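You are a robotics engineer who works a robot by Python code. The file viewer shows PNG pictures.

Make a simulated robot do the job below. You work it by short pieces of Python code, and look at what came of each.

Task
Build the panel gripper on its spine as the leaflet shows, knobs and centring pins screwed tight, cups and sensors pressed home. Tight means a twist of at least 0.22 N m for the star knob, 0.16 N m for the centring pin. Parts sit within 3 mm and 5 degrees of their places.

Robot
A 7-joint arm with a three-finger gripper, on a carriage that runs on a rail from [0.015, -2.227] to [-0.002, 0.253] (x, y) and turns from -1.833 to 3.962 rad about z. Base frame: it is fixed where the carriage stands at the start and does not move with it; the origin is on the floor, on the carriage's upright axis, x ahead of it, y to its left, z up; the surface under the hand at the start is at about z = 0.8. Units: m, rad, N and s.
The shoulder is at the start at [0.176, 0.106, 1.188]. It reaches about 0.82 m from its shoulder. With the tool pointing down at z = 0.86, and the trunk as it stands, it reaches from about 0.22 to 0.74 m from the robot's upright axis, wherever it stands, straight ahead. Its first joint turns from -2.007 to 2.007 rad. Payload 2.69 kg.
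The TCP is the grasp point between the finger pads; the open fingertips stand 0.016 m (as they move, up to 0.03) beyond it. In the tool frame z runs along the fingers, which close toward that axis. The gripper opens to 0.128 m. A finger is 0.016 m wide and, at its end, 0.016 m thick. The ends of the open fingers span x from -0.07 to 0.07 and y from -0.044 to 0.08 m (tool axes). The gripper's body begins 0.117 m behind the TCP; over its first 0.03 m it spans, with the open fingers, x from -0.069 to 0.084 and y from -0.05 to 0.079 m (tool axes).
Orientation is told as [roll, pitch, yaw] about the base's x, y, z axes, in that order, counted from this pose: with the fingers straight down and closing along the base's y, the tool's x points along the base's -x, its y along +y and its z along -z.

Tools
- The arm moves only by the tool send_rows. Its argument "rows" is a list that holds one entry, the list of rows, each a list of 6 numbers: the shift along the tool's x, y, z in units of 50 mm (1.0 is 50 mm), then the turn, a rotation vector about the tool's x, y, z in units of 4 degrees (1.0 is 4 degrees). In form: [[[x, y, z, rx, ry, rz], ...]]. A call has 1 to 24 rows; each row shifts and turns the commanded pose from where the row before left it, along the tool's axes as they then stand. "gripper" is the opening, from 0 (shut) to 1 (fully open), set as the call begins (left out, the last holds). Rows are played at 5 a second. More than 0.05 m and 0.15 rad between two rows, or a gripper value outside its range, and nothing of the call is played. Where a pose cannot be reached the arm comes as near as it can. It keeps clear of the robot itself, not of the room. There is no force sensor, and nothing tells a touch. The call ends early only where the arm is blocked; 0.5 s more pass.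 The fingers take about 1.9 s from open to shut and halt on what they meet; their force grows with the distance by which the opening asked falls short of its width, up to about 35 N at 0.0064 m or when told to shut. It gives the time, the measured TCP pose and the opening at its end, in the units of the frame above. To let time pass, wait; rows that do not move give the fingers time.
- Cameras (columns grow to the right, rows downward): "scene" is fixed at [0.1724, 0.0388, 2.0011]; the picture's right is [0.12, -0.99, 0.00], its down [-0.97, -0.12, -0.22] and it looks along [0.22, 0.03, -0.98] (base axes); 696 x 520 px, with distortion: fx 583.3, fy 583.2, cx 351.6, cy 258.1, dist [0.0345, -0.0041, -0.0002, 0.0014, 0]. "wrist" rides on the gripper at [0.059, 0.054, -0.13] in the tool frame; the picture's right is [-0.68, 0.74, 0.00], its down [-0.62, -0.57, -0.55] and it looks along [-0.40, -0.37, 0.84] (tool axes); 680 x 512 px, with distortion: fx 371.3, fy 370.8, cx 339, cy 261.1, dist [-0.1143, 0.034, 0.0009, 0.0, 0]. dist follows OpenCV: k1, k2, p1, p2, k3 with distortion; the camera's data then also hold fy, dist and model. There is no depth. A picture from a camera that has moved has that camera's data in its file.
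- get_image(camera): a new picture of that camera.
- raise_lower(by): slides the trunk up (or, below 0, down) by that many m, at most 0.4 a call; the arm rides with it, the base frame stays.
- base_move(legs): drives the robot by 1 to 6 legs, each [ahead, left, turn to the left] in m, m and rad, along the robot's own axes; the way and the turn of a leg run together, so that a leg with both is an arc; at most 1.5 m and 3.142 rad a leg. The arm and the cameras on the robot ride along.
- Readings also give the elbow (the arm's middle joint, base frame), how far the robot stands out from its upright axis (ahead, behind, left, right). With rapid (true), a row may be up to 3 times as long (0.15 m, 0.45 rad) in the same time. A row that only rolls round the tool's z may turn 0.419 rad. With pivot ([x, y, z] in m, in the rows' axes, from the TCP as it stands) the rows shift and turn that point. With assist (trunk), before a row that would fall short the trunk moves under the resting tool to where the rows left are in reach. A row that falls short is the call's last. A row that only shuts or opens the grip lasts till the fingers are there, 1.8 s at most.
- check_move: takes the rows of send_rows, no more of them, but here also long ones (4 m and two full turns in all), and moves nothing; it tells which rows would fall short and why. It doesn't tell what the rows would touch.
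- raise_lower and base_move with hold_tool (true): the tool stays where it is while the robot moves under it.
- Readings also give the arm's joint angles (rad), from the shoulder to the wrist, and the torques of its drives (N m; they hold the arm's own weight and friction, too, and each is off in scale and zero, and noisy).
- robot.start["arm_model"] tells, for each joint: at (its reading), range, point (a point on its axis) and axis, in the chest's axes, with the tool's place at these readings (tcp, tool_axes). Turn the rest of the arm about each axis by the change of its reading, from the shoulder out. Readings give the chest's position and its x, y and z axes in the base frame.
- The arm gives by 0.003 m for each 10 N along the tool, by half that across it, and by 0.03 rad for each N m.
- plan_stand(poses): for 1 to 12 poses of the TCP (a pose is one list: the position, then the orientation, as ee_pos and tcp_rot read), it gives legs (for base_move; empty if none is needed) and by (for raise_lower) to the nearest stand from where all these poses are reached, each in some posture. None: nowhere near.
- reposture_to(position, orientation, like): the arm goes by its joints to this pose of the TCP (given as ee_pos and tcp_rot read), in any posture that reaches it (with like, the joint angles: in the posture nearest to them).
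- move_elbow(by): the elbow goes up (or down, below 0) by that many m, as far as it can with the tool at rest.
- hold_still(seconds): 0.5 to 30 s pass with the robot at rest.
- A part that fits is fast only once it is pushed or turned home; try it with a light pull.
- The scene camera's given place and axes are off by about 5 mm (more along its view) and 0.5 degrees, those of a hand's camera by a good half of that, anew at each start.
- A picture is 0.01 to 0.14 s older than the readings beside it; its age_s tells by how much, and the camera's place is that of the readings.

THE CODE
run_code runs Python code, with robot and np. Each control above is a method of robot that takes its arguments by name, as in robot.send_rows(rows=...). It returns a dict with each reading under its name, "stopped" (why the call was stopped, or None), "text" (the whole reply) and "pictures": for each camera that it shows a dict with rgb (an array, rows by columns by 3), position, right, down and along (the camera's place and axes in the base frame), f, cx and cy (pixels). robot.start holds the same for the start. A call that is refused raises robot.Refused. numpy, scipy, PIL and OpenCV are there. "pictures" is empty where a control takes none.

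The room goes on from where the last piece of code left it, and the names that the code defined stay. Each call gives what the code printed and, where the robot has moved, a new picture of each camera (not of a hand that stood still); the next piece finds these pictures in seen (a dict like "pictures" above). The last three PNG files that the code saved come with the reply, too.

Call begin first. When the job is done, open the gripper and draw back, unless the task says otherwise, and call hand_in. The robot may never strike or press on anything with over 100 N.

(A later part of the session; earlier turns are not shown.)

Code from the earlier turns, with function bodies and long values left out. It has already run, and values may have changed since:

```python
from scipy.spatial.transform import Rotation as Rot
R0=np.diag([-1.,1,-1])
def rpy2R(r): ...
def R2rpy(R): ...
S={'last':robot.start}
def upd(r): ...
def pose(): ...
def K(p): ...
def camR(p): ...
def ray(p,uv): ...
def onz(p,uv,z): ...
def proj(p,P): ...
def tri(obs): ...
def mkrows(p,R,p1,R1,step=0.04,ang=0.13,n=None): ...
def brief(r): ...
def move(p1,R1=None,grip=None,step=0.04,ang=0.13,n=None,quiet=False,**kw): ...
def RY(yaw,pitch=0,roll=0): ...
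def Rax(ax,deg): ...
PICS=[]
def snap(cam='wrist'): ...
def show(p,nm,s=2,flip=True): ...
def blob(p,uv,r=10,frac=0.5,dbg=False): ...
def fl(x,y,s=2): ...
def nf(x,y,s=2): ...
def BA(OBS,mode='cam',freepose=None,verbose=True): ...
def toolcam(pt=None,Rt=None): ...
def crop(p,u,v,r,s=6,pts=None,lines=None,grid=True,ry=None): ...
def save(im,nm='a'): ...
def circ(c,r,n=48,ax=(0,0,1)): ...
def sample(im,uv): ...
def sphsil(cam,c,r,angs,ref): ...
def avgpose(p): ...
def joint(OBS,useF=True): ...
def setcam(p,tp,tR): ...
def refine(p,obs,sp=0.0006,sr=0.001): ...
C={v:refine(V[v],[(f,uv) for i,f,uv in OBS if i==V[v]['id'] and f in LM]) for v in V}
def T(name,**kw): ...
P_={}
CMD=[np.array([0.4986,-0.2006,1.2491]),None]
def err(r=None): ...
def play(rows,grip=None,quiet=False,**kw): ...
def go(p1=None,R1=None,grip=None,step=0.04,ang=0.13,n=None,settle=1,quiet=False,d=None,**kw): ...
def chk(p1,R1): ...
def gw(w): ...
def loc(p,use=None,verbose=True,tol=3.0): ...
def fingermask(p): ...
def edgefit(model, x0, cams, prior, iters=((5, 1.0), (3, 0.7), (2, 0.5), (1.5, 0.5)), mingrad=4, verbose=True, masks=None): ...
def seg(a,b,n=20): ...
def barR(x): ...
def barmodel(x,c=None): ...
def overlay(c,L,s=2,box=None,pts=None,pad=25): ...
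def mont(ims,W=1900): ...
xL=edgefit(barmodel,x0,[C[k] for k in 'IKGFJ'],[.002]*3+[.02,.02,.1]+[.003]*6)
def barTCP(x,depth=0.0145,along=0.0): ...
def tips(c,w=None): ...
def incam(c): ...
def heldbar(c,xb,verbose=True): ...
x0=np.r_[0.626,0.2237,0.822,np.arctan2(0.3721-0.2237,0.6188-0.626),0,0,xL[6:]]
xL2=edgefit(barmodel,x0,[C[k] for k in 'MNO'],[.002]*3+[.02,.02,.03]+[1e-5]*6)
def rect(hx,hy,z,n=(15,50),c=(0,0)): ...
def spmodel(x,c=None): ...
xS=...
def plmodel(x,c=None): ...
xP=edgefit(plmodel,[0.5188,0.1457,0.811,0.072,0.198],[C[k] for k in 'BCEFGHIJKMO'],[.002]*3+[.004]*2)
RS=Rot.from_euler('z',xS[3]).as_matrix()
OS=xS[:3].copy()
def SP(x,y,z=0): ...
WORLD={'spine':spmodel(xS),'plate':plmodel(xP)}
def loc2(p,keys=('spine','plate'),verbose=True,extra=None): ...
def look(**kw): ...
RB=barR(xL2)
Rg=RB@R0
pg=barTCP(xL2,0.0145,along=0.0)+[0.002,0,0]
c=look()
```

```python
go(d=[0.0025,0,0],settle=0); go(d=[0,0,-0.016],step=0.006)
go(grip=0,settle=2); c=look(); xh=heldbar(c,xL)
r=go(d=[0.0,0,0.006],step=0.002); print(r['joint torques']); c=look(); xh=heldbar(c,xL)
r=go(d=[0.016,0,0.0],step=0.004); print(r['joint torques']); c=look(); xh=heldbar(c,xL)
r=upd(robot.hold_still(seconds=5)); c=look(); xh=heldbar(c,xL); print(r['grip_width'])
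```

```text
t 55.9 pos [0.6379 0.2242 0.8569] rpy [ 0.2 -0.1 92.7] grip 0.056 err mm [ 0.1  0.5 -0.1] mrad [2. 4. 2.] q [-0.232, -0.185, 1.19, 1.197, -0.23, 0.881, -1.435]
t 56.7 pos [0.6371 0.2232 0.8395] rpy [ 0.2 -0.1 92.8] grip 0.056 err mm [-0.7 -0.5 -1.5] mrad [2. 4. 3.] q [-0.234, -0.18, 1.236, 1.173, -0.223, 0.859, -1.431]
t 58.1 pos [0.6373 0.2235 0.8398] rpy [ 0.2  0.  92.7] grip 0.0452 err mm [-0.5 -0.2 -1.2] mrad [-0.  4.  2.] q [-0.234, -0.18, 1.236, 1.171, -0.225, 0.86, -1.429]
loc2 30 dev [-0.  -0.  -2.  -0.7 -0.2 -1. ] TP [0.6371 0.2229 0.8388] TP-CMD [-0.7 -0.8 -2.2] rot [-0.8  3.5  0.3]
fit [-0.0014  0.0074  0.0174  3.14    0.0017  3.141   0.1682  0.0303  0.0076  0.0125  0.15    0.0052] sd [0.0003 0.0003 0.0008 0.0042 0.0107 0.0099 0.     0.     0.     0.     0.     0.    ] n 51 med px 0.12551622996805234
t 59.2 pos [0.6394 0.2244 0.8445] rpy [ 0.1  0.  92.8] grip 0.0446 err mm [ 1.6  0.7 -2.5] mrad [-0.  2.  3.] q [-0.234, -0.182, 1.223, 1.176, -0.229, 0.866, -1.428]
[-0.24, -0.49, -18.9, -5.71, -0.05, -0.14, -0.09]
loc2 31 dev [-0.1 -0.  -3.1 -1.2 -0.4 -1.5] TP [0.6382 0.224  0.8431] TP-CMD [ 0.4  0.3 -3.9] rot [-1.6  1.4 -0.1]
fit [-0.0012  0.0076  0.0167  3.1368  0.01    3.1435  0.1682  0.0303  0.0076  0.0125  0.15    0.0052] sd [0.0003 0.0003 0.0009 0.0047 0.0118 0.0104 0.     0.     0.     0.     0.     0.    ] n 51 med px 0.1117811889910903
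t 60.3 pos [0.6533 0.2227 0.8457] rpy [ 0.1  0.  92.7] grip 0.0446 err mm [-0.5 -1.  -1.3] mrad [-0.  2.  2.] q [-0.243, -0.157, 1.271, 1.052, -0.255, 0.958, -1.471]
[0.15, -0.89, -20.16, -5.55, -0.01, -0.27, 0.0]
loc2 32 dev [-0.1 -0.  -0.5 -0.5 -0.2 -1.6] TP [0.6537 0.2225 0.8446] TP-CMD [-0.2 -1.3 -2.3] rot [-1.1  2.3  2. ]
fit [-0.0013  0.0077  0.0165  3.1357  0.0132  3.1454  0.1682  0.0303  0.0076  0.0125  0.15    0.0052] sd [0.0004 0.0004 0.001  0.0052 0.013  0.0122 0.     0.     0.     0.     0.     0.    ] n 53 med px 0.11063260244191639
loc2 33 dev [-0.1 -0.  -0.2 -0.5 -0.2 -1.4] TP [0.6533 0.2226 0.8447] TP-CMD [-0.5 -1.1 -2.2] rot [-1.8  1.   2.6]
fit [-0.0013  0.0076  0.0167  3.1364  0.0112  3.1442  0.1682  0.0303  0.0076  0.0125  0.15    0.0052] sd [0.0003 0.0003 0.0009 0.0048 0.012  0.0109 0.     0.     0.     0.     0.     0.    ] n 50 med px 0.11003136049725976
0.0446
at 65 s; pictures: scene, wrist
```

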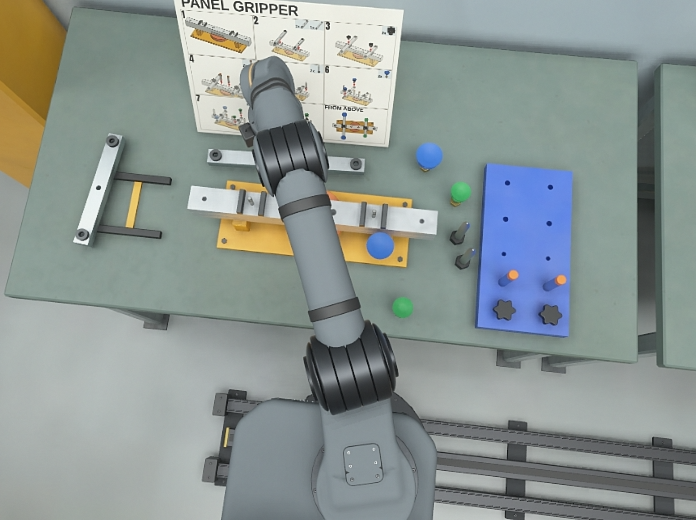

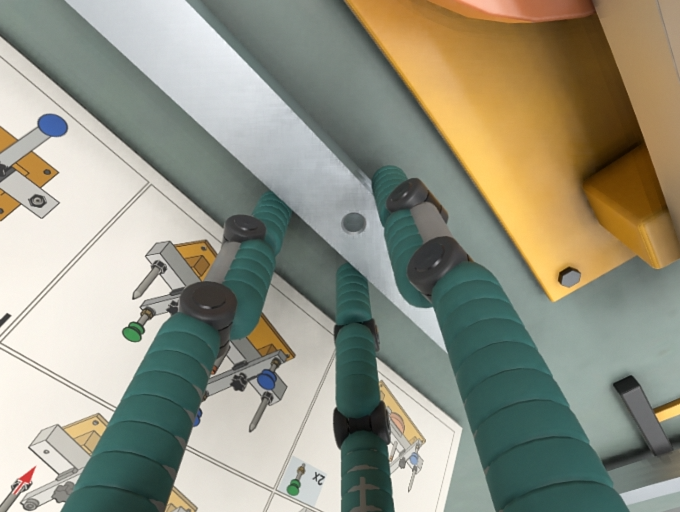

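```python
u=[0,0,-0.2,0,0,0]; dn=[0,0,0.2,0,0,0]
r=play([u,dn,u,dn,[0]*6]); c=look(); xh=heldbar(c,xL)
go(d=[0,0,-0.005],step=0.002)
go(grip=gw(0.056),settle=2); c=look(); xh=heldbar(c,xL); print(c['TP']+c['TR']@xh[:3], tips(c))
```

```text
t 66.8 pos [0.6516 0.2222 0.8457] rpy [ 0.1  0.1 92.7] grip 0.0446 err mm [-2.2 -1.5 -1.3] mrad [-2.  1.  2.] q [-0.239, -0.161, 1.267, 1.065, -0.251, 0.944, -1.468]
loc2 34 dev [-0.1 -0.1  0.1  0.2 -0.3 -0.7] TP [0.6526 0.2213 0.8447] TP-CMD [-1.3 -2.5 -2.2] rot [-1.4  0.7  3.1]
fit [-0.0013  0.0076  0.0167  3.1363  0.0111  3.1439  0.1682  0.0303  0.0076  0.0125  0.15    0.0052] sd [0.0003 0.0003 0.0009 0.005  0.0124 0.0107 0.     0.     0.     0.     0.     0.    ] n 50 med px 0.11846302150961509
t 67.7 pos [0.6529 0.2232 0.84  ] rpy [ 0.1  0.1 92.8] grip 0.0446 err mm [-0.9 -0.5 -2. ] mrad [-2.  2.  3.] q [-0.239, -0.161, 1.281, 1.054, -0.25, 0.941, -1.468]
t 68.7 pos [0.6531 0.2232 0.8401] rpy [ 0.1  0.1 92.7] grip 0.0558 err mm [-0.7 -0.5 -1.9] mrad [-2.  1.  2.] q [-0.241, -0.159, 1.285, 1.047, -0.253, 0.946, -1.47]
loc2 35 dev [-0.1 -0.  -0.6 -0.3 -0.1 -1.7] TP [0.6531 0.2224 0.8392] TP-CMD [-0.8 -1.4 -2.7] rot [-1.9  0.8  2.2]
fit [-0.0016  0.0074  0.0173  3.1374  0.0078  3.1445  0.1682  0.0303  0.0076  0.0125  0.15    0.0052] sd [0.0003 0.0003 0.0009 0.0046 0.0116 0.0111 0.     0.     0.     0.     0.     0.    ] n 51 med px 0.10514075547113733
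[0.6456 0.2235 0.8219] [[0.6172 0.2206 0.8096]
 [0.6695 0.2542 0.8095]
 [0.6724 0.1921 0.8096]]
at 69 s; pictures: scene, wrist
```

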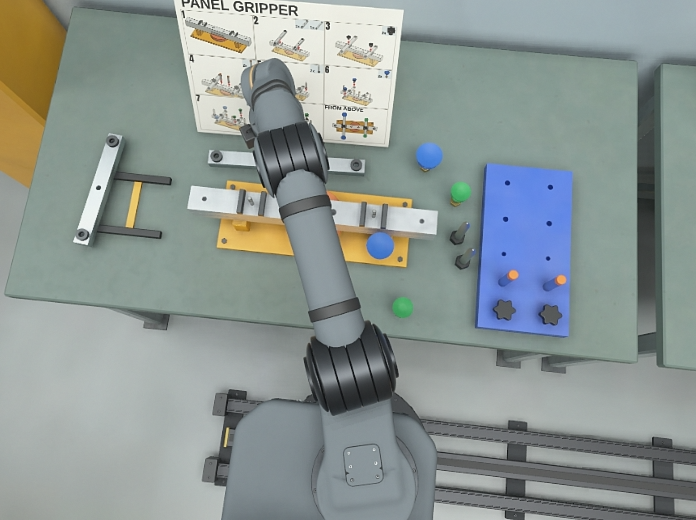

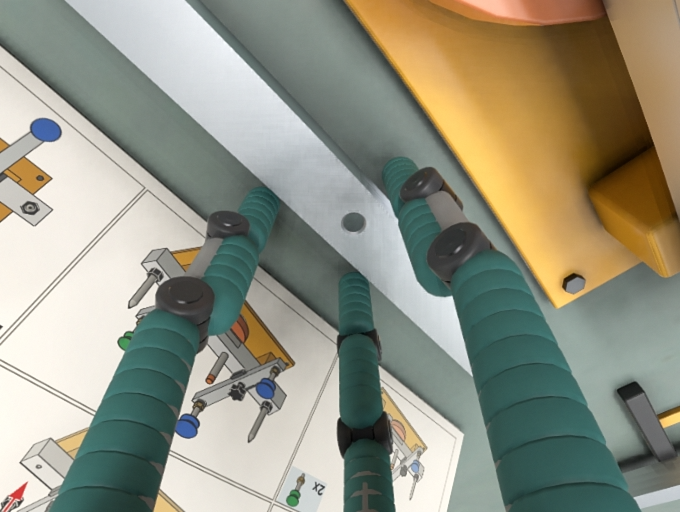

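```python
go(d=[0,0.001,-0.004],step=0.002); go(grip=0,settle=2); c=look(); xh=heldbar(c,xL)
def held(r,lo): 
    if r['grip_width']<lo: raise RuntimeError('lost part')
for dd in ([-0.006,0,0.015],[-0.015,0,0.025],[-0.005,0,0.04],[0,0,0.04],[0,0,0.035]):
    r=go(d=dd,step=0.005); held(r,0.04)
c=look(); xh=heldbar(c,xL)
```

```text
t 69.6 pos [0.6524 0.2238 0.838 ] rpy [ 0.1  0.1 92.7] grip 0.0558 err mm [-1.4 -0.9  0. ] mrad [-2.  1.  2.] q [-0.243, -0.157, 1.295, 1.037, -0.253, 0.946, -1.468]
t 71.0 pos [0.6524 0.2238 0.838 ] rpy [ 0.1  0.1 92.7] grip 0.045 err mm [-1.4 -0.9  0. ] mrad [-2.  1.  2.] q [-0.243, -0.157, 1.295, 1.037, -0.253, 0.946, -1.468]
loc2 36 dev [-0.  -0.   0.6 -0.3 -0.1 -1.7] TP [0.653  0.2239 0.836 ] TP-CMD [-0.9 -0.9 -2. ] rot [-1.4  0.5  2.4]
fit [-0.0002  0.0076  0.014   3.1363  0.0102  3.1443  0.1682  0.0303  0.0076  0.0125  0.15    0.0052] sd [0.0003 0.0003 0.0008 0.0047 0.0117 0.0108 0.     0.     0.     0.     0.     0.    ] n 53 med px 0.11975117948472949
t 72.2 pos [0.646  0.2243 0.8503] rpy [ 0.1  0.1 92.8] grip 0.045 err mm [-1.8 -0.4 -2.7] mrad [-2.  1.  3.] q [-0.236, -0.175, 1.23, 1.124, -0.244, 0.918, -1.45]
t 73.9 pos [0.6319 0.2248 0.8757] rpy [ 0.1  0.2 92.7] grip 0.045 err mm [-0.9  0.1 -2.3] mrad [-4.  1.  2.] q [-0.288, -0.117, 1.11, 1.276, -0.234, 0.88, -1.442]
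t 76.1 pos [0.6273 0.2243 0.9148] rpy [ 0.1  0.1 92.8] grip 0.045 err mm [-0.5 -0.4 -3.2] mrad [-2.  1.  3.] q [-0.283, -0.129, 1.0, 1.335, -0.251, 0.941, -1.454]
t 78.0 pos [0.6263 0.2242 0.9568] rpy [ 0.1  0.1 92.8] grip 0.045 err mm [-1.5 -0.5 -1.2] mrad [-2.  1.  3.] q [-0.279, -0.133, 0.911, 1.328, -0.286, 1.054, -1.489]
t 79.7 pos [0.6268 0.2266 0.9915] rpy [ 0.1  0.1 92.7] grip 0.045 err mm [-1.   1.9 -1.5] mrad [-2.  1.  2.] q [-0.279, -0.134, 0.852, 1.293, -0.321, 1.169, -1.524]
loc2 37 dev [-0.   0.   0.2 -0.2 -0.5  0.2] TP [0.6272 0.2245 0.9906] TP-CMD [-0.7 -0.2 -2.4] rot [-1.6  0.7  1.7]
fit [-0.0002  0.0076  0.0139  3.1386  0.0023  3.1438  0.1682  0.0303  0.0076  0.0125  0.15    0.0052] sd [0.0003 0.0003 0.0009 0.0048 0.0122 0.0105 0.     0.     0.     0.     0.     0.    ] n 52 med px 0.1626252197917089
at 80 s; pictures: scene, wrist
```

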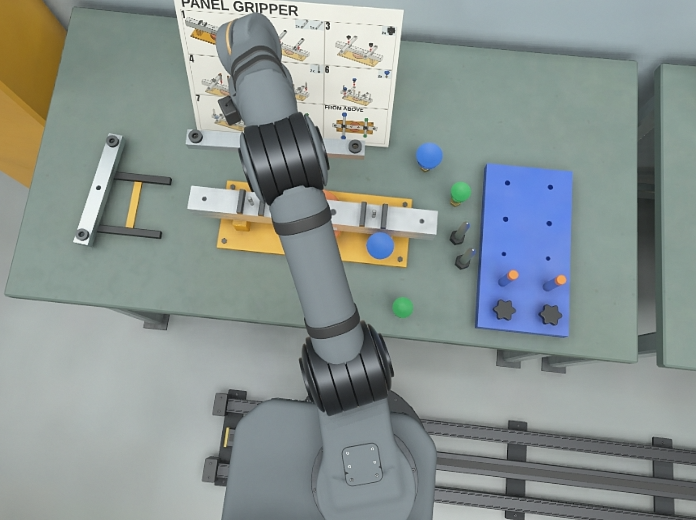

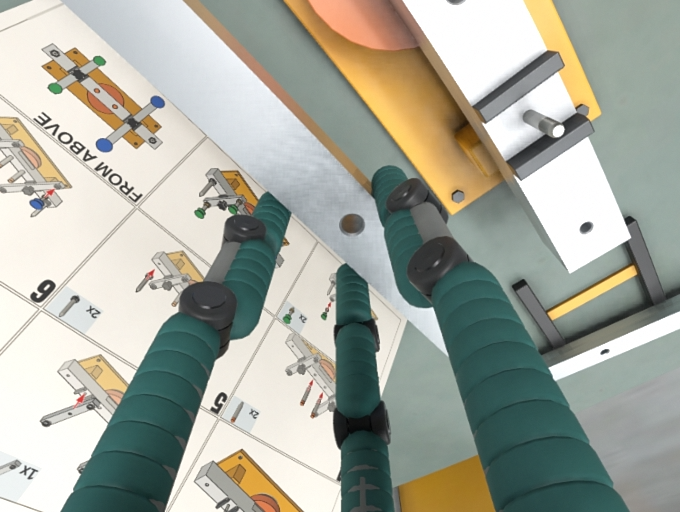

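```python
CMD[0]=CMD[0]+np.array([-0.0007,-0.0003,-0.0020]); CMD[1]=Rot.from_rotvec([-0.0016,0.0009,0.002]).as_matrix()@CMD[1]
yawS=np.degrees(xS[3]); stL=SP(0,0.12); stR=SP(0,-0.12); print(stL,stR)
Rp=RY(yawS); hb=np.array([-0.0002,0.0076,0.0139])
pa=stL+[0,0,0.075]-Rp@hb
r=go(pa,RY(80),step=0.01); held(r,0.04)
r=go(pa,Rp,ang=0.06); held(r,0.04)
c=look(); xh=heldbar(c,xL); print('hole-stud',(c['TP']+c['TR']@xh[:3]-stL)*1000)
def studm(o): return [circ(o+[0,0,0.033],0.004),circ(o,0.004)]
save(overlay(c,spmodel(xS)+plmodel(xP)+studm(stL),2,box=[0,0,680,512]))
```

```text
[0.518  0.2657 0.9028] [0.5198 0.0257 0.9028]
t 82.8 pos [0.5177 0.2587 0.9935] rpy [ 0.1  0.  79.9] grip 0.045 err mm [-0.1  0.6  1.8] mrad [ 0.  1. -1.] q [-0.372, -0.202, 0.593, 1.824, -0.223, 0.846, -1.04]
t 88.1 pos [0.5187 0.2565 0.9922] rpy [-0.1  0.2  0.5] grip 0.045 err mm [ 0.9 -1.6  0.5] mrad [-1.  4.  1.] q [-0.538, 0.035, 0.593, 1.827, -0.218, 0.845, 0.271]
loc2 38 dev [ 1.3 -0.3 -0.8 -1.   0.7  0.5] TP [0.5182 0.2577 0.9924] TP-CMD [ 0.4 -0.4  0.7] rot [ 0.5  4.  -0.7]
fit [-0.0002  0.0075  0.0141  3.1404  0.0014  3.1436  0.1682  0.0303  0.0076  0.0125  0.15    0.0052] sd [0.0003 0.0003 0.0008 0.0045 0.0113 0.0104 0.     0.     0.     0.     0.     0.    ] n 52 med px 0.12113643937941021
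hole-stud [ 0.329  -0.5073 75.4977]
at 88 s; pictures: scene, wrist, a.png
```

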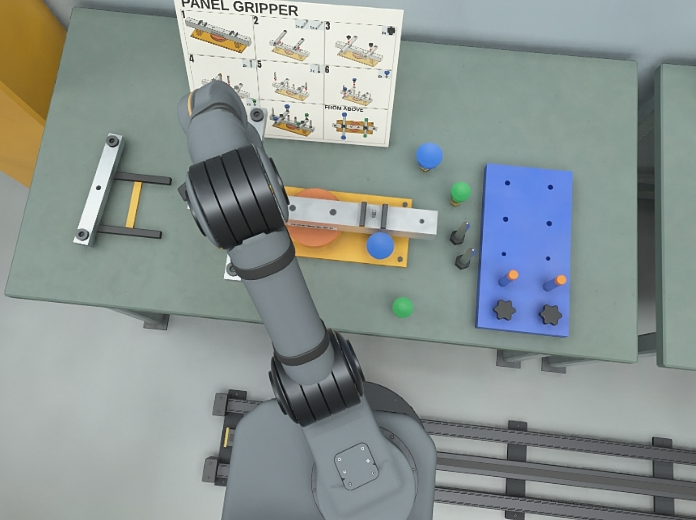

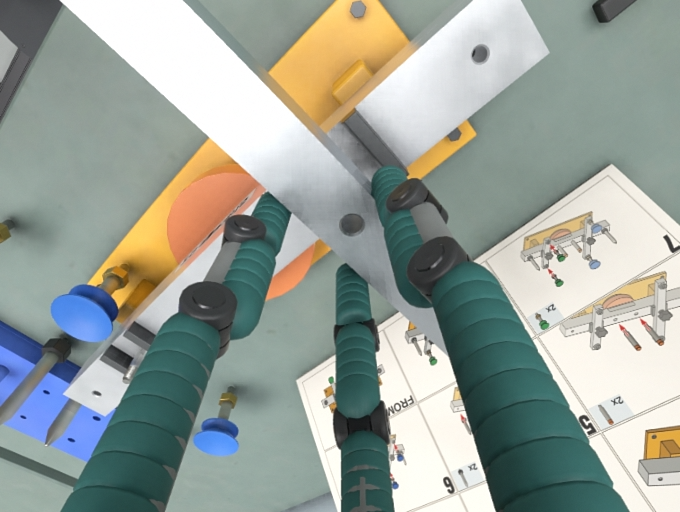

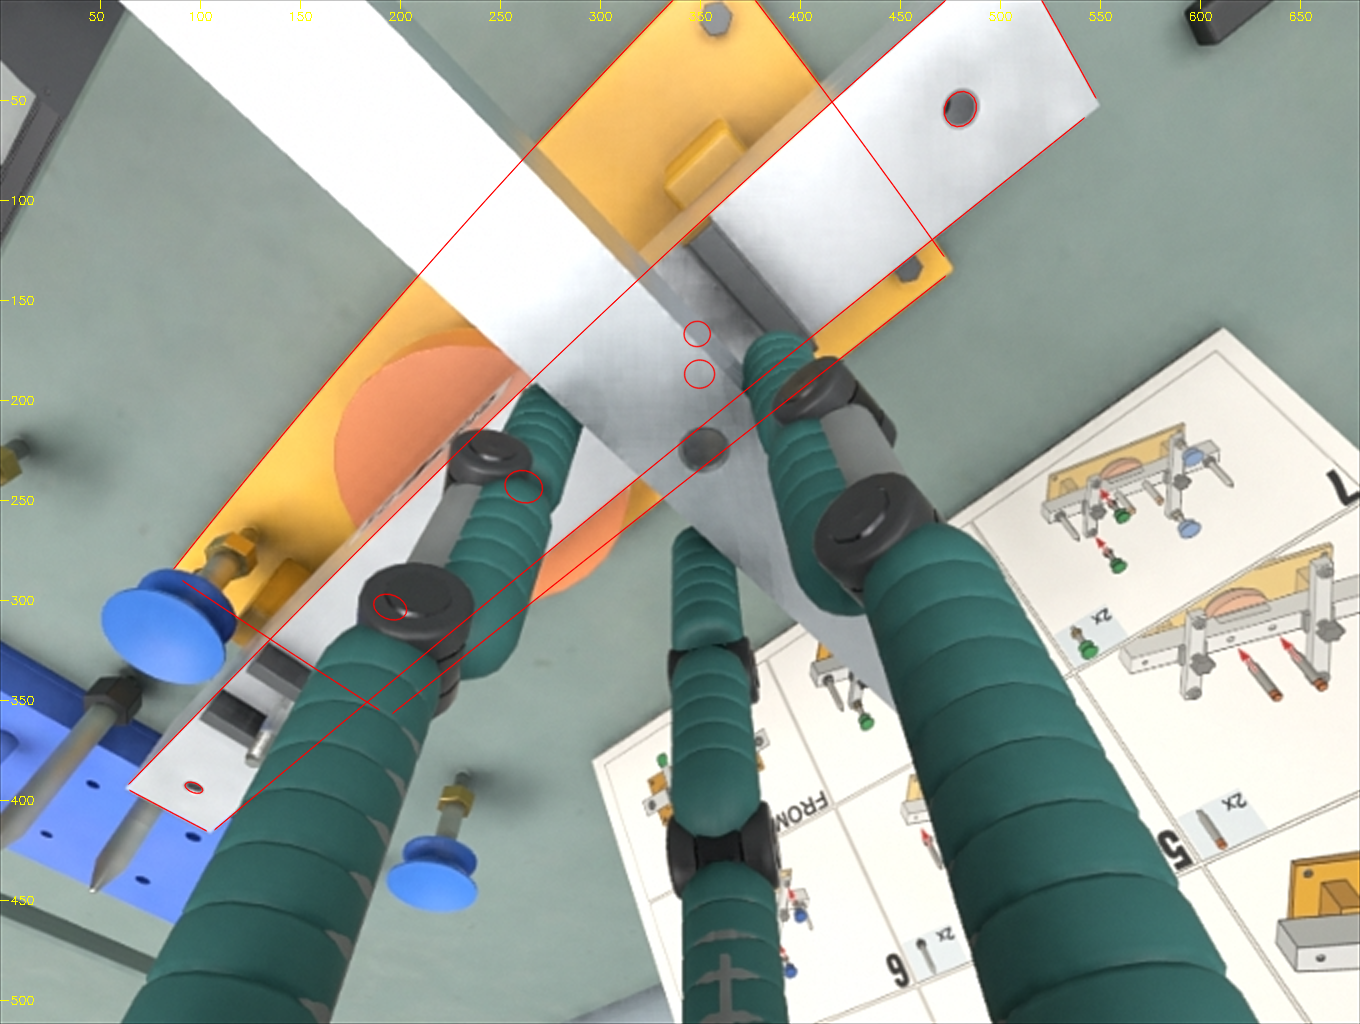

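```python
def barstate(st,xb):
    c=look(verbose=False); xh=heldbar(c,xb,False); e=(c['TP']+c['TR']@xh[:3]-st)*1000
    print('   hole-stud',e.round(1),'in hand',(xh[:3]*1000).round(1),xh[3:6].round(3),'TP-CMD',((c['TP']-CMD[0])*1000).round(1),'tq',S['last']['joint torques'][2:4]); return e,c,xh
go(d=[0,0,-0.019],step=0.006,quiet=True); e,c,xh=barstate(stL,xL)
go(d=[-e[0]/1000,-e[1]/1000,0],quiet=True); e,c,xh=barstate(stL,xL)
for i in range(3):
    go(d=[0,0,-0.003],step=0.002,quiet=True); e,c,xh=barstate(stL,xL)
```

```text
hole-stud [-0.   0.1 56.7] in hand [-0.2  7.6 13.8] [3.137 0.008 3.145] TP-CMD [0.  0.1 0.6] tq [-15.07, -5.26]
   hole-stud [-0.6 -1.1 56.2] in hand [-0.3  7.4 14.5] [ 3.143 -0.009  3.143] TP-CMD [-0.6 -0.7  0.8] tq [-15.12, -5.33]
   hole-stud [-0.2 -1.4 54. ] in hand [-0.2  7.3 14.5] [ 3.143 -0.004  3.143] TP-CMD [-0.2 -1.   1.5] tq [-14.77, -5.34]
   hole-stud [ 0.  -0.7 50.2] in hand [-0.3  7.4 14.3] [3.139 0.003 3.144] TP-CMD [-0.  -0.4  0.6] tq [-15.13, -4.94]
   hole-stud [-0.5 -0.6 46.8] in hand [-0.2  7.5 14.2] [3.14  0.002 3.145] TP-CMD [-0.5 -0.3  0.1] tq [-15.35, -5.1]
at 92 s; pictures: scene, wrist
```

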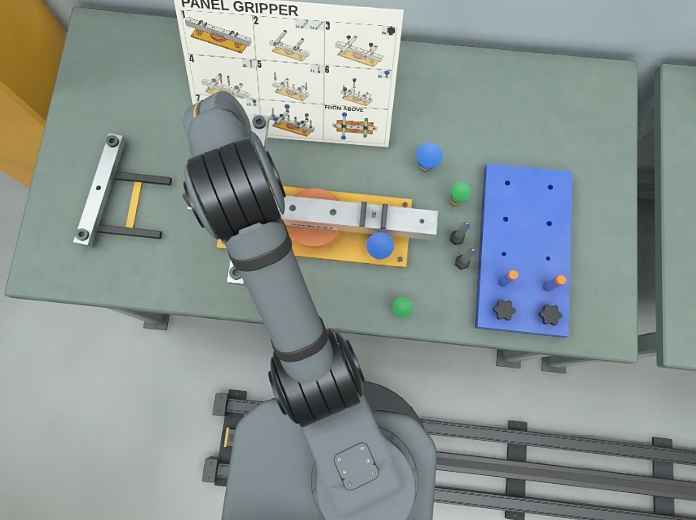

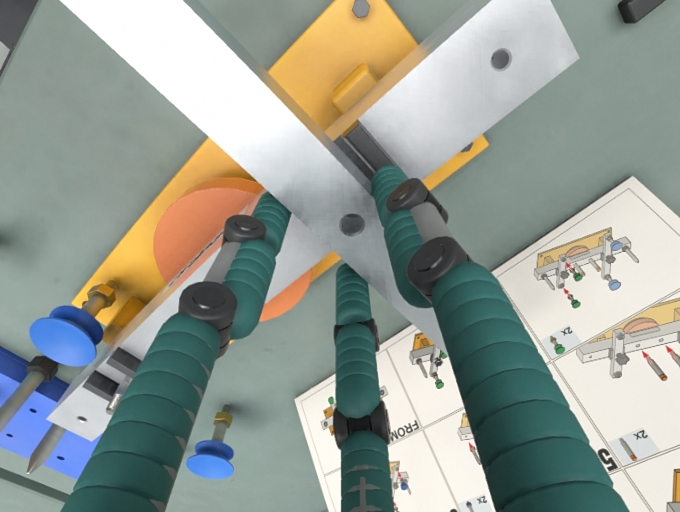

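```python
for dz in (0.007,0.006,0.004):
    go(d=[0,0,-dz],step=0.002,quiet=True); e,c,xh=barstate(stL,xL)
print(tips(c)-stL)
```

```text
hole-stud [ 0.5 -1.3 40.1] in hand [-0.4  7.2 14.9] [ 3.143 -0.008  3.143] TP-CMD [ 0.4 -0.8  1.1] tq [-15.1, -5.31]
   hole-stud [-0.  -1.1 39.8] in hand [-0.3  7.4 14.4] [ 3.141 -0.001  3.144] TP-CMD [-0.1 -0.9  6.2] tq [-11.0, -3.25]
   hole-stud [-0.1 -1.2 39.9] in hand [-0.3  7.5 14.2] [ 3.14  -0.001  3.143] TP-CMD [-0.2 -1.  10.2] tq [-7.53, -2.03]
[[-0.0005  0.022   0.0244]
 [ 0.0262 -0.0235  0.024 ]
 [-0.0267 -0.0239  0.0239]]
at 95 s; pictures: scene, wrist
```

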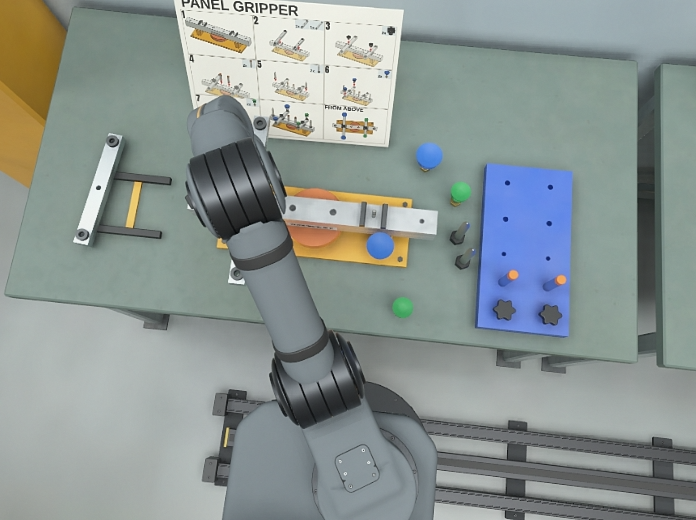

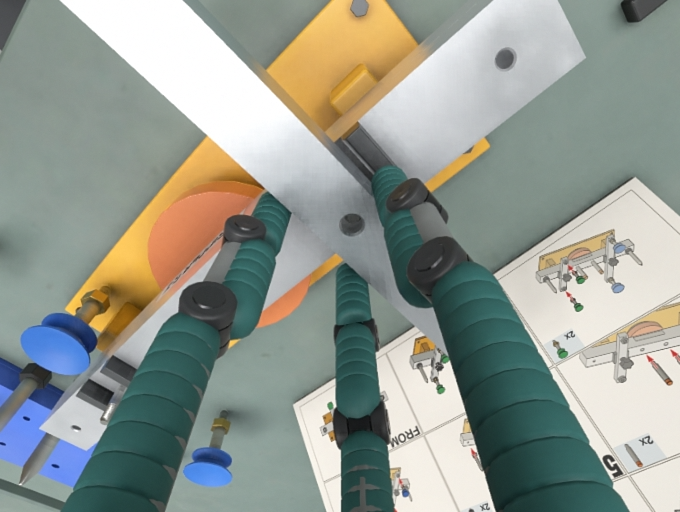

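```python
go(d=[0,0,0.012],step=0.003,quiet=True); e,c,xh=barstate(stL,xL)
for k in range(3):
    if np.abs(e[:2]).max()<0.35: break
    go(d=[-e[0]/1000,-e[1]/1000,0],quiet=True); e,c,xh=barstate(stL,xL)
for dz in (0.003,0.003):
    go(d=[0,0,-dz],step=0.0015,quiet=True); e,c,xh=barstate(stL,xL)
save(crop(C['M'],545,165,45,10))
```

```text
hole-stud [-0.2 -1.  42.5] in hand [-0.3  7.3 14.4] [ 3.143 -0.005  3.142] TP-CMD [-0.2 -0.7  1. ] tq [-15.16, -5.19]
   hole-stud [ 0.1 -0.1 42.6] in hand [-0.3  7.3 14.5] [ 3.143 -0.008  3.143] TP-CMD [-0.3 -0.7  1.2] tq [-14.91, -5.24]
   hole-stud [ 0.5  0.7 40.2] in hand [-0.4  7.6 13.9] [3.137 0.007 3.145] TP-CMD [ 0.2 -0.3  1.2] tq [-14.3, -4.35]
   hole-stud [ 0.5  0.5 39.5] in hand [-0.5  7.4 14.6] [3.14  0.    3.144] TP-CMD [ 0.  -0.3  4.1] tq [-11.51, -3.47]
at 98 s; pictures: scene, wrist, a.png
```

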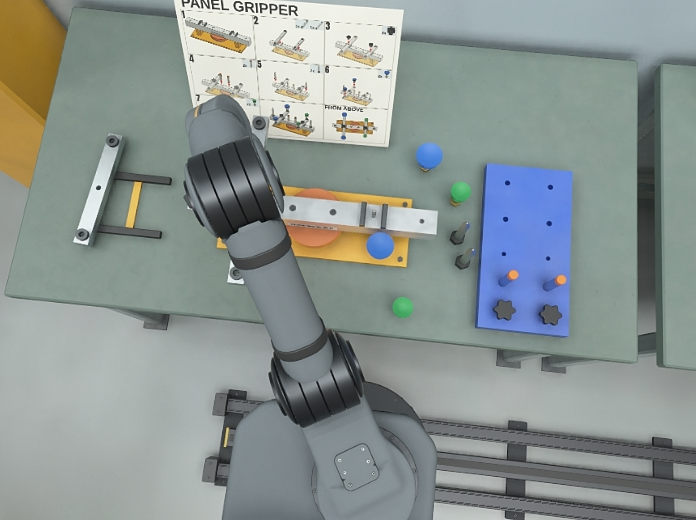

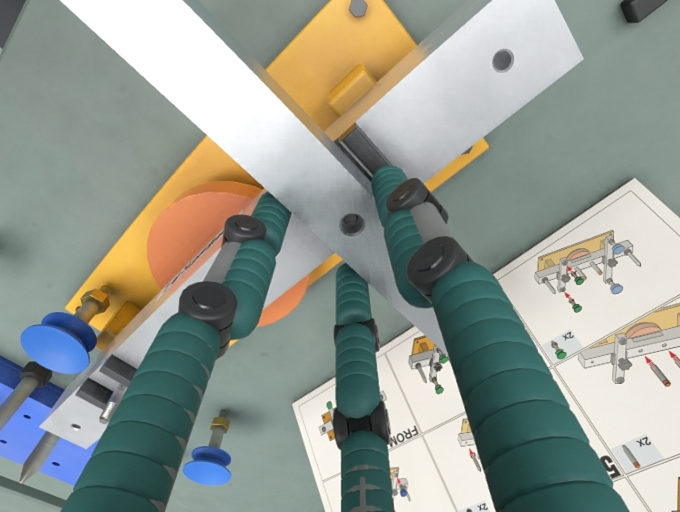

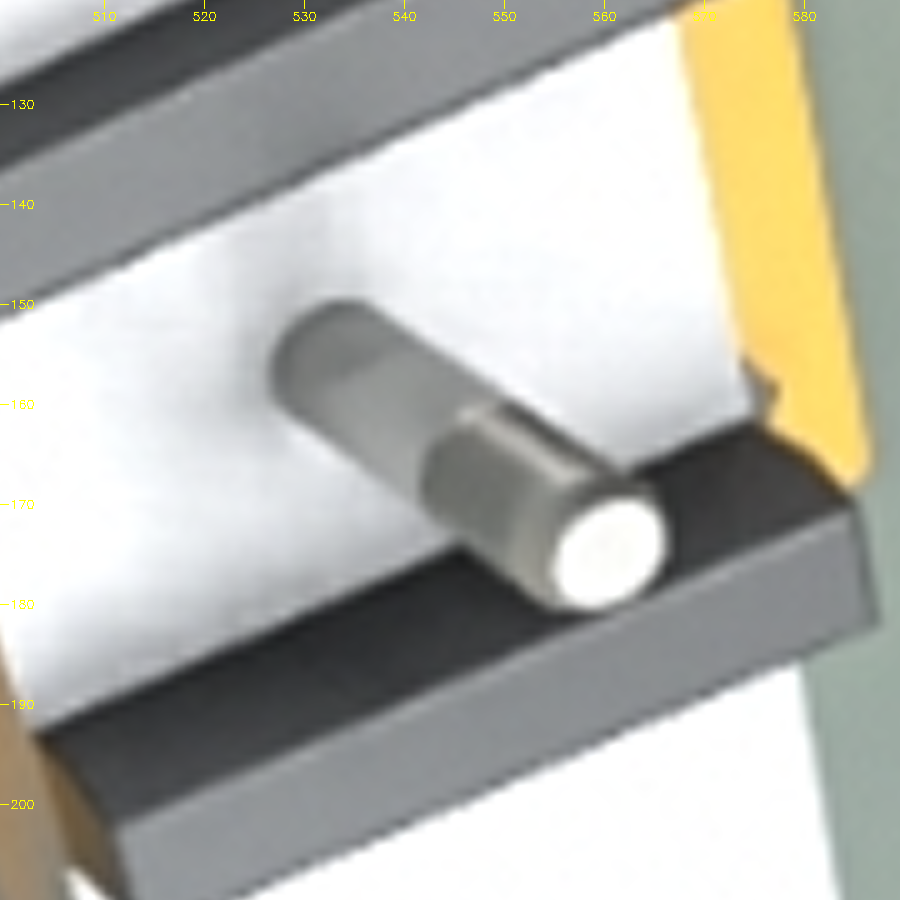

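```python
cb=c
go(d=[0,0,0.003],step=0.0015,quiet=True); e,c,xh=barstate(stL,xL)
ims=[]
for cc in (loc2(PICS[46],verbose=False),cb,c):
    xh=heldbar(cc,xL,False); h=cc['TP']+cc['TR']@xh[:3]; u,v=proj(cc,h)
    ims.append(crop(cc,u,v,20,15,lines=[proj(cc,circ(stL+[0,0,0.033],0.0033)),(proj(cc,circ(h,0.0052)),(0,255,0))]))
    ims.append(crop(cc,u,v,20,15))
save(np.vstack([np.hstack(ims[::2]),np.hstack(ims[1::2])]))
```

```text
hole-stud [-0.3 -0.9 38.2] in hand [-0.4  7.3 14.6] [ 3.143 -0.006  3.142] TP-CMD [-0.7 -1.5 -0.1] tq [-14.92, -4.95]
at 99 s; pictures: scene, wrist, a.png
```

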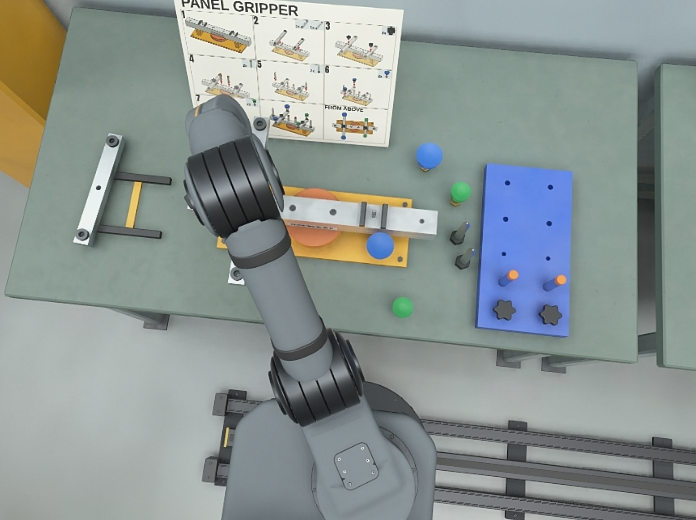

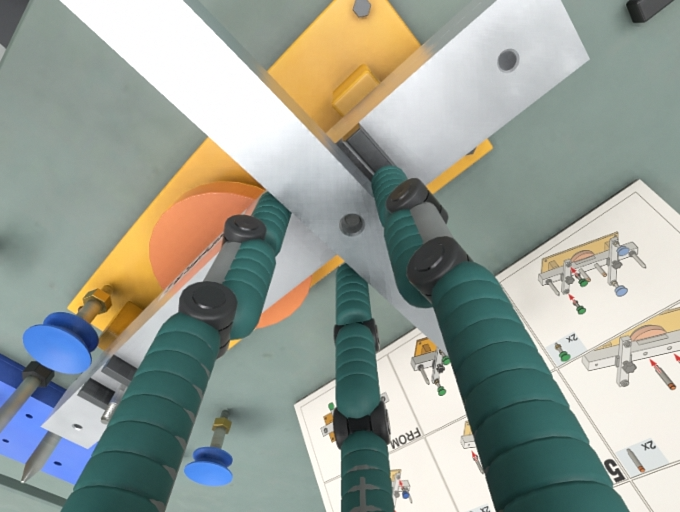

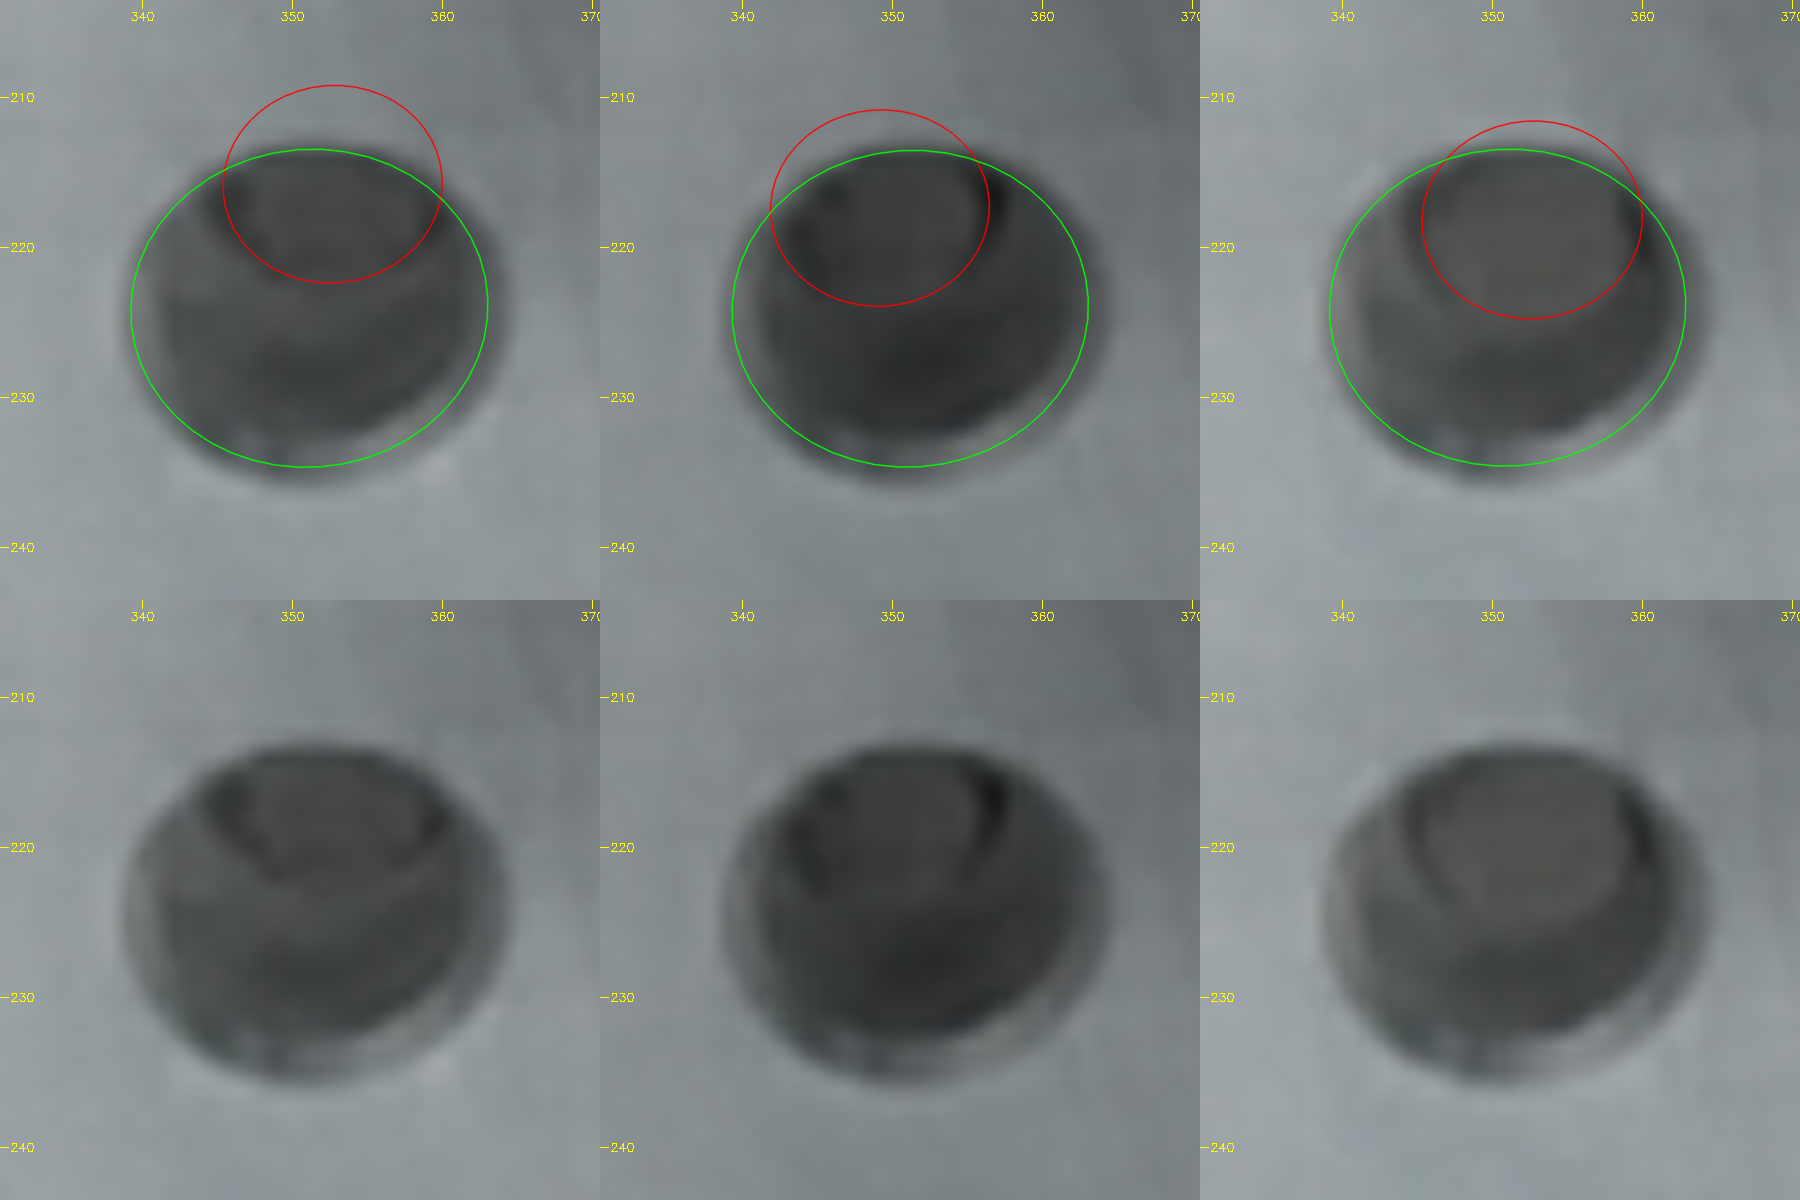

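```python
for dz in (0.003,0.003,0.003):
    go(d=[0,0,-dz],step=0.0015,quiet=True); e,c,xh=barstate(stL,xL)
    if (c['TP']-CMD[0])[2]>0.003: break
print(tips(c)-stL)
```

```text
hole-stud [-0.1 -0.3 37.1] in hand [-0.4  7.7 13.5] [3.137 0.009 3.144] TP-CMD [-0.5 -1.4  0.6] tq [-15.13, -5.13]
   hole-stud [ 0.5 -0.1 34.6] in hand [-0.3  7.7 13.6] [3.136 0.012 3.145] TP-CMD [ 0.2 -1.1  1.4] tq [-15.42, -5.01]
   hole-stud [ 0.5 -0.2 30.8] in hand [-0.2  7.5 14.2] [ 3.141 -0.002  3.144] TP-CMD [ 0.3 -1.   1.1] tq [-15.64, -5.09]
[[-0.      0.0229  0.015 ]
 [ 0.0267 -0.0227  0.0149]
 [-0.0261 -0.0231  0.0151]]
at 101 s; pictures: scene, wrist
```

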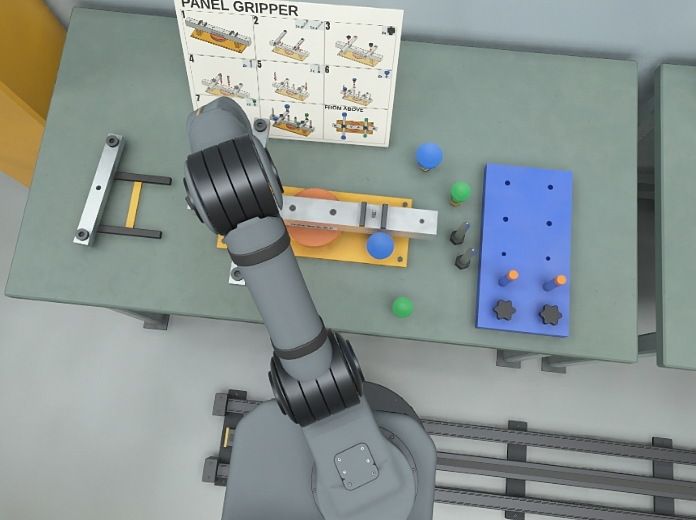

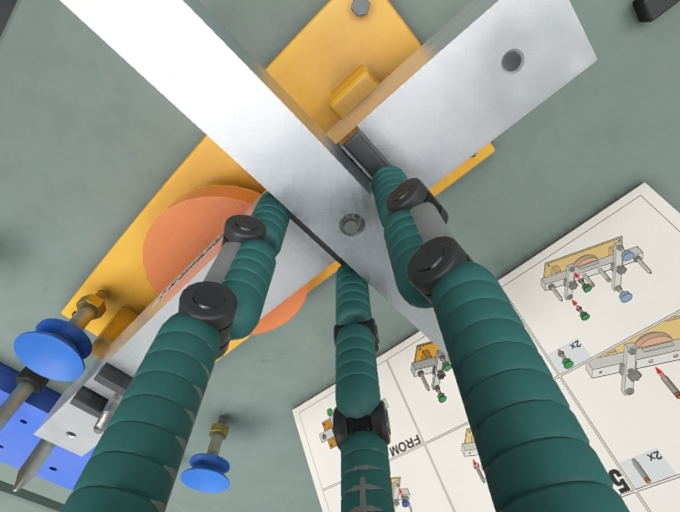

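```python
go(d=[0,0,-0.002],step=0.001,quiet=True); e,c,xh=barstate(stL,xL)
go(grip=gw(0.050),settle=3); go(grip=gw(0.064)); go(d=[0,0,0.05],step=0.015); c1=look()
go(d=[-0.03,0.04,0.05],grip=gw(0.11)); c=look()
x0=np.r_[stL+[0,0,0.02],xS[3],0,0,xL[6:]]
xLp=edgefit(barmodel,x0,[c1,c],[.002]*3+[.02,.02,.03]+[1e-5]*6); print((xLp[:3]-stL)*1000)
save(overlay(c,barmodel(xLp),2,box=[0,0,680,512]))
```

```text
hole-stud [ 0.4  0.1 28.5] in hand [-0.2  7.6 13.9] [3.14  0.001 3.145] TP-CMD [ 0.3 -0.8  0.6] tq [-15.83, -4.96]
t 102.6 pos [0.519  0.2587 0.9463] rpy [0.  0.3 0.5] grip 0.0502 err mm [ 0.9 -0.3  1.6] mrad [-0.  6.  1.] q [-0.541, 0.04, 0.709, 1.85, -0.169, 0.681, 0.312]
t 103.4 pos [0.519  0.2587 0.9462] rpy [0.  0.3 0.5] grip 0.0639 err mm [ 0.9 -0.3  1.5] mrad [-0.  6.  1.] q [-0.541, 0.04, 0.71, 1.85, -0.169, 0.681, 0.312]
t 104.8 pos [0.5187 0.2586 0.9927] rpy [0.  0.3 0.5] grip 0.0639 err mm [ 0.6 -0.4 -2. ] mrad [-0.  6.  1.] q [-0.531, 0.026, 0.59, 1.82, -0.22, 0.857, 0.269]
loc2 56 dev [ 1.2 -0.2 -0.3 -0.9 -0.5  1.2] TP [0.5182 0.2579 0.9946] TP-CMD [ 0.1 -1.1 -0. ] rot [1.4 5.2 0.4]
t 106.2 pos [0.4877 0.2993 1.0437] rpy [0.2 0.  0.5] grip 0.1101 err mm [-0.4  0.3 -1. ] mrad [3. 0. 1.] q [-0.602, -0.01, 0.471, 1.785, -0.272, 1.03, 0.328]
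loc2 57 dev [ 2.2 -0.6 -0.5 -1.  -0.6  1.5] TP [0.4872 0.2986 1.0453] TP-CMD [-0.9 -0.4  0.6] rot [ 5.2 -0.3  0. ]
fit [ 0.5183  0.2652  0.9233  0.0106 -0.0038  0.0122  0.1682  0.0303  0.0076  0.0125  0.15    0.0052] sd [0.0001 0.0001 0.0001 0.0006 0.0015 0.0056 0.     0.     0.     0.     0.     0.    ] n 276 med px 0.11810199969927909
[ 0.2931 -0.5467 20.5077]
at 106 s; pictures: scene, wrist, a.png
```

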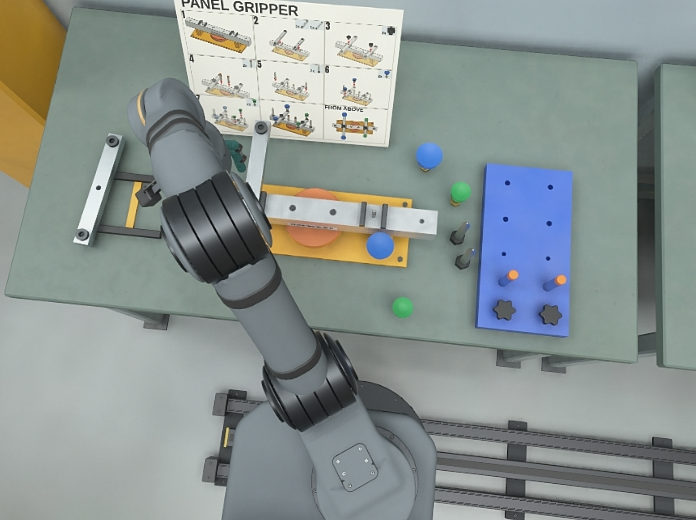

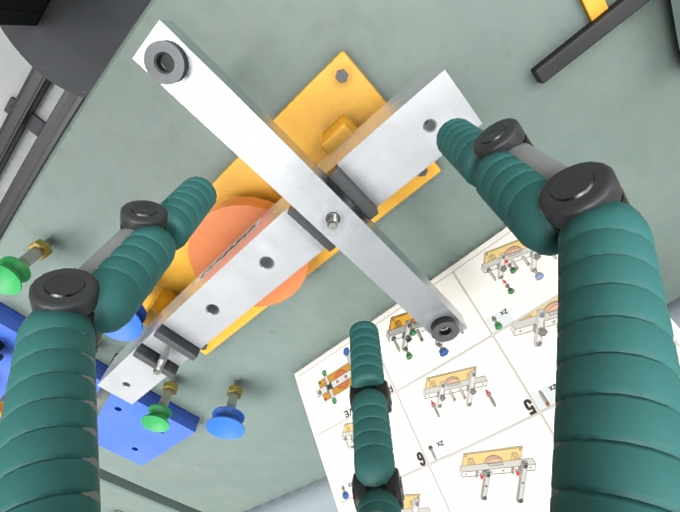

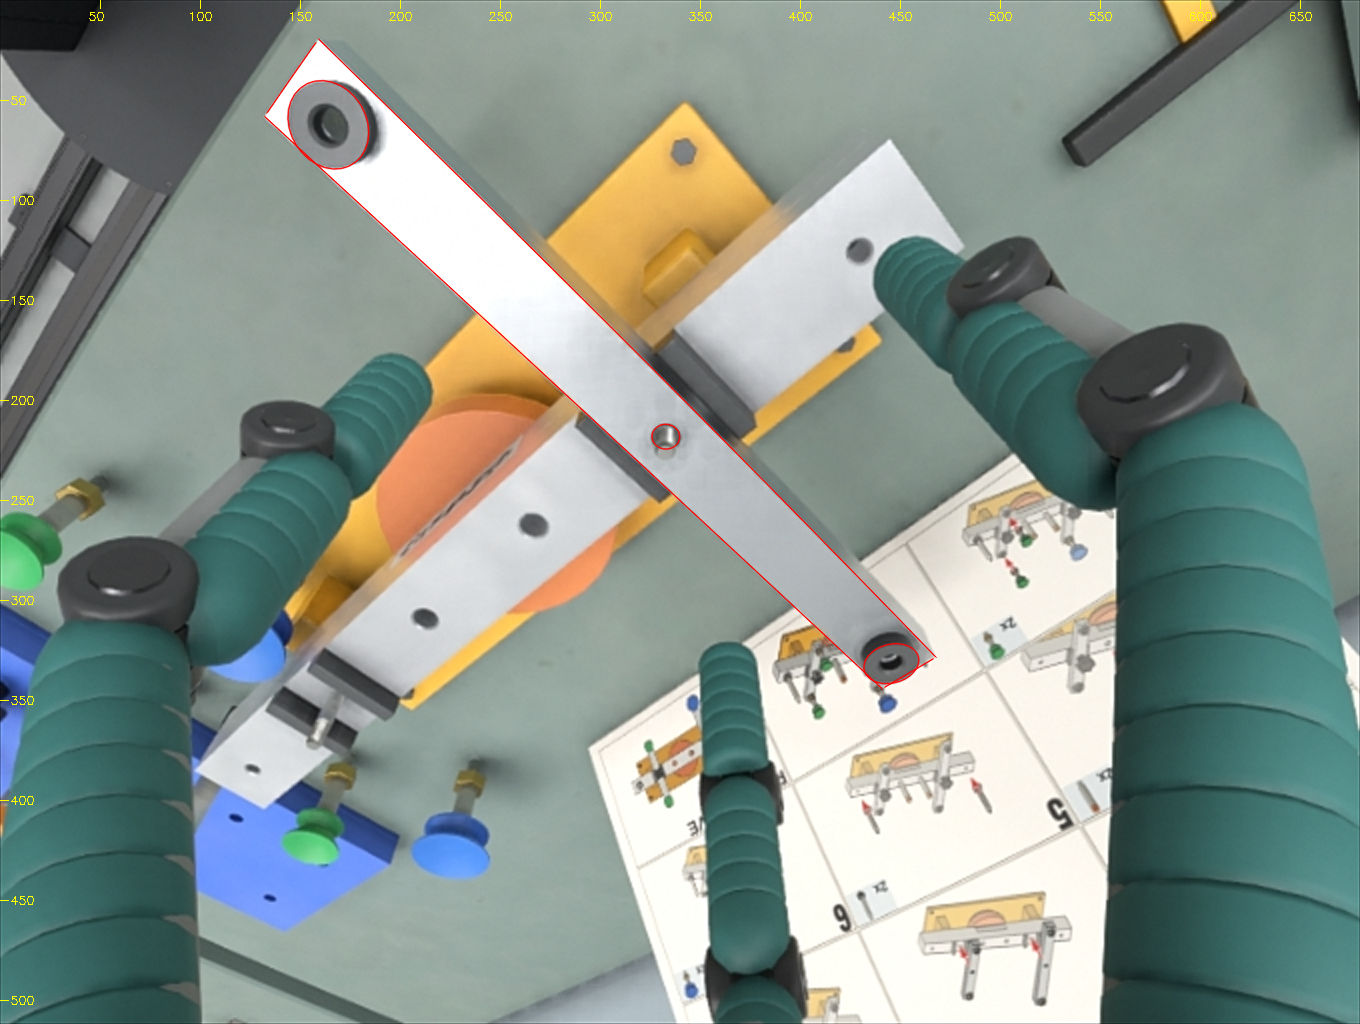

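```python
C['P']=loc2(PICS[38],verbose=False); C['Q']=loc2(PICS[55],verbose=False); C['R']=c
def axcrop(c,P,z0,z1,s=8,r=None):
    zs=np.arange(z0,z1+1e-6,0.01); A=proj(c,[[P[0],P[1],z] for z in zs]); m=A.mean(0); r=r or np.abs(A-m).max()+25
    return crop(c,m[0],m[1],r,s,pts=A)
save(mont([axcrop(C['Q'],P_['bF'],0.8028,0.885,7,55),axcrop(C['Q'],P_['bN'],0.8118,0.895,7,70),axcrop(C['I'],P_['gN'],0.8028,0.885,7,50),axcrop(C['I'],P_['bF'],0.8028,0.885,7,50)]))
```

```text
at 106 s; pictures: a.png
```

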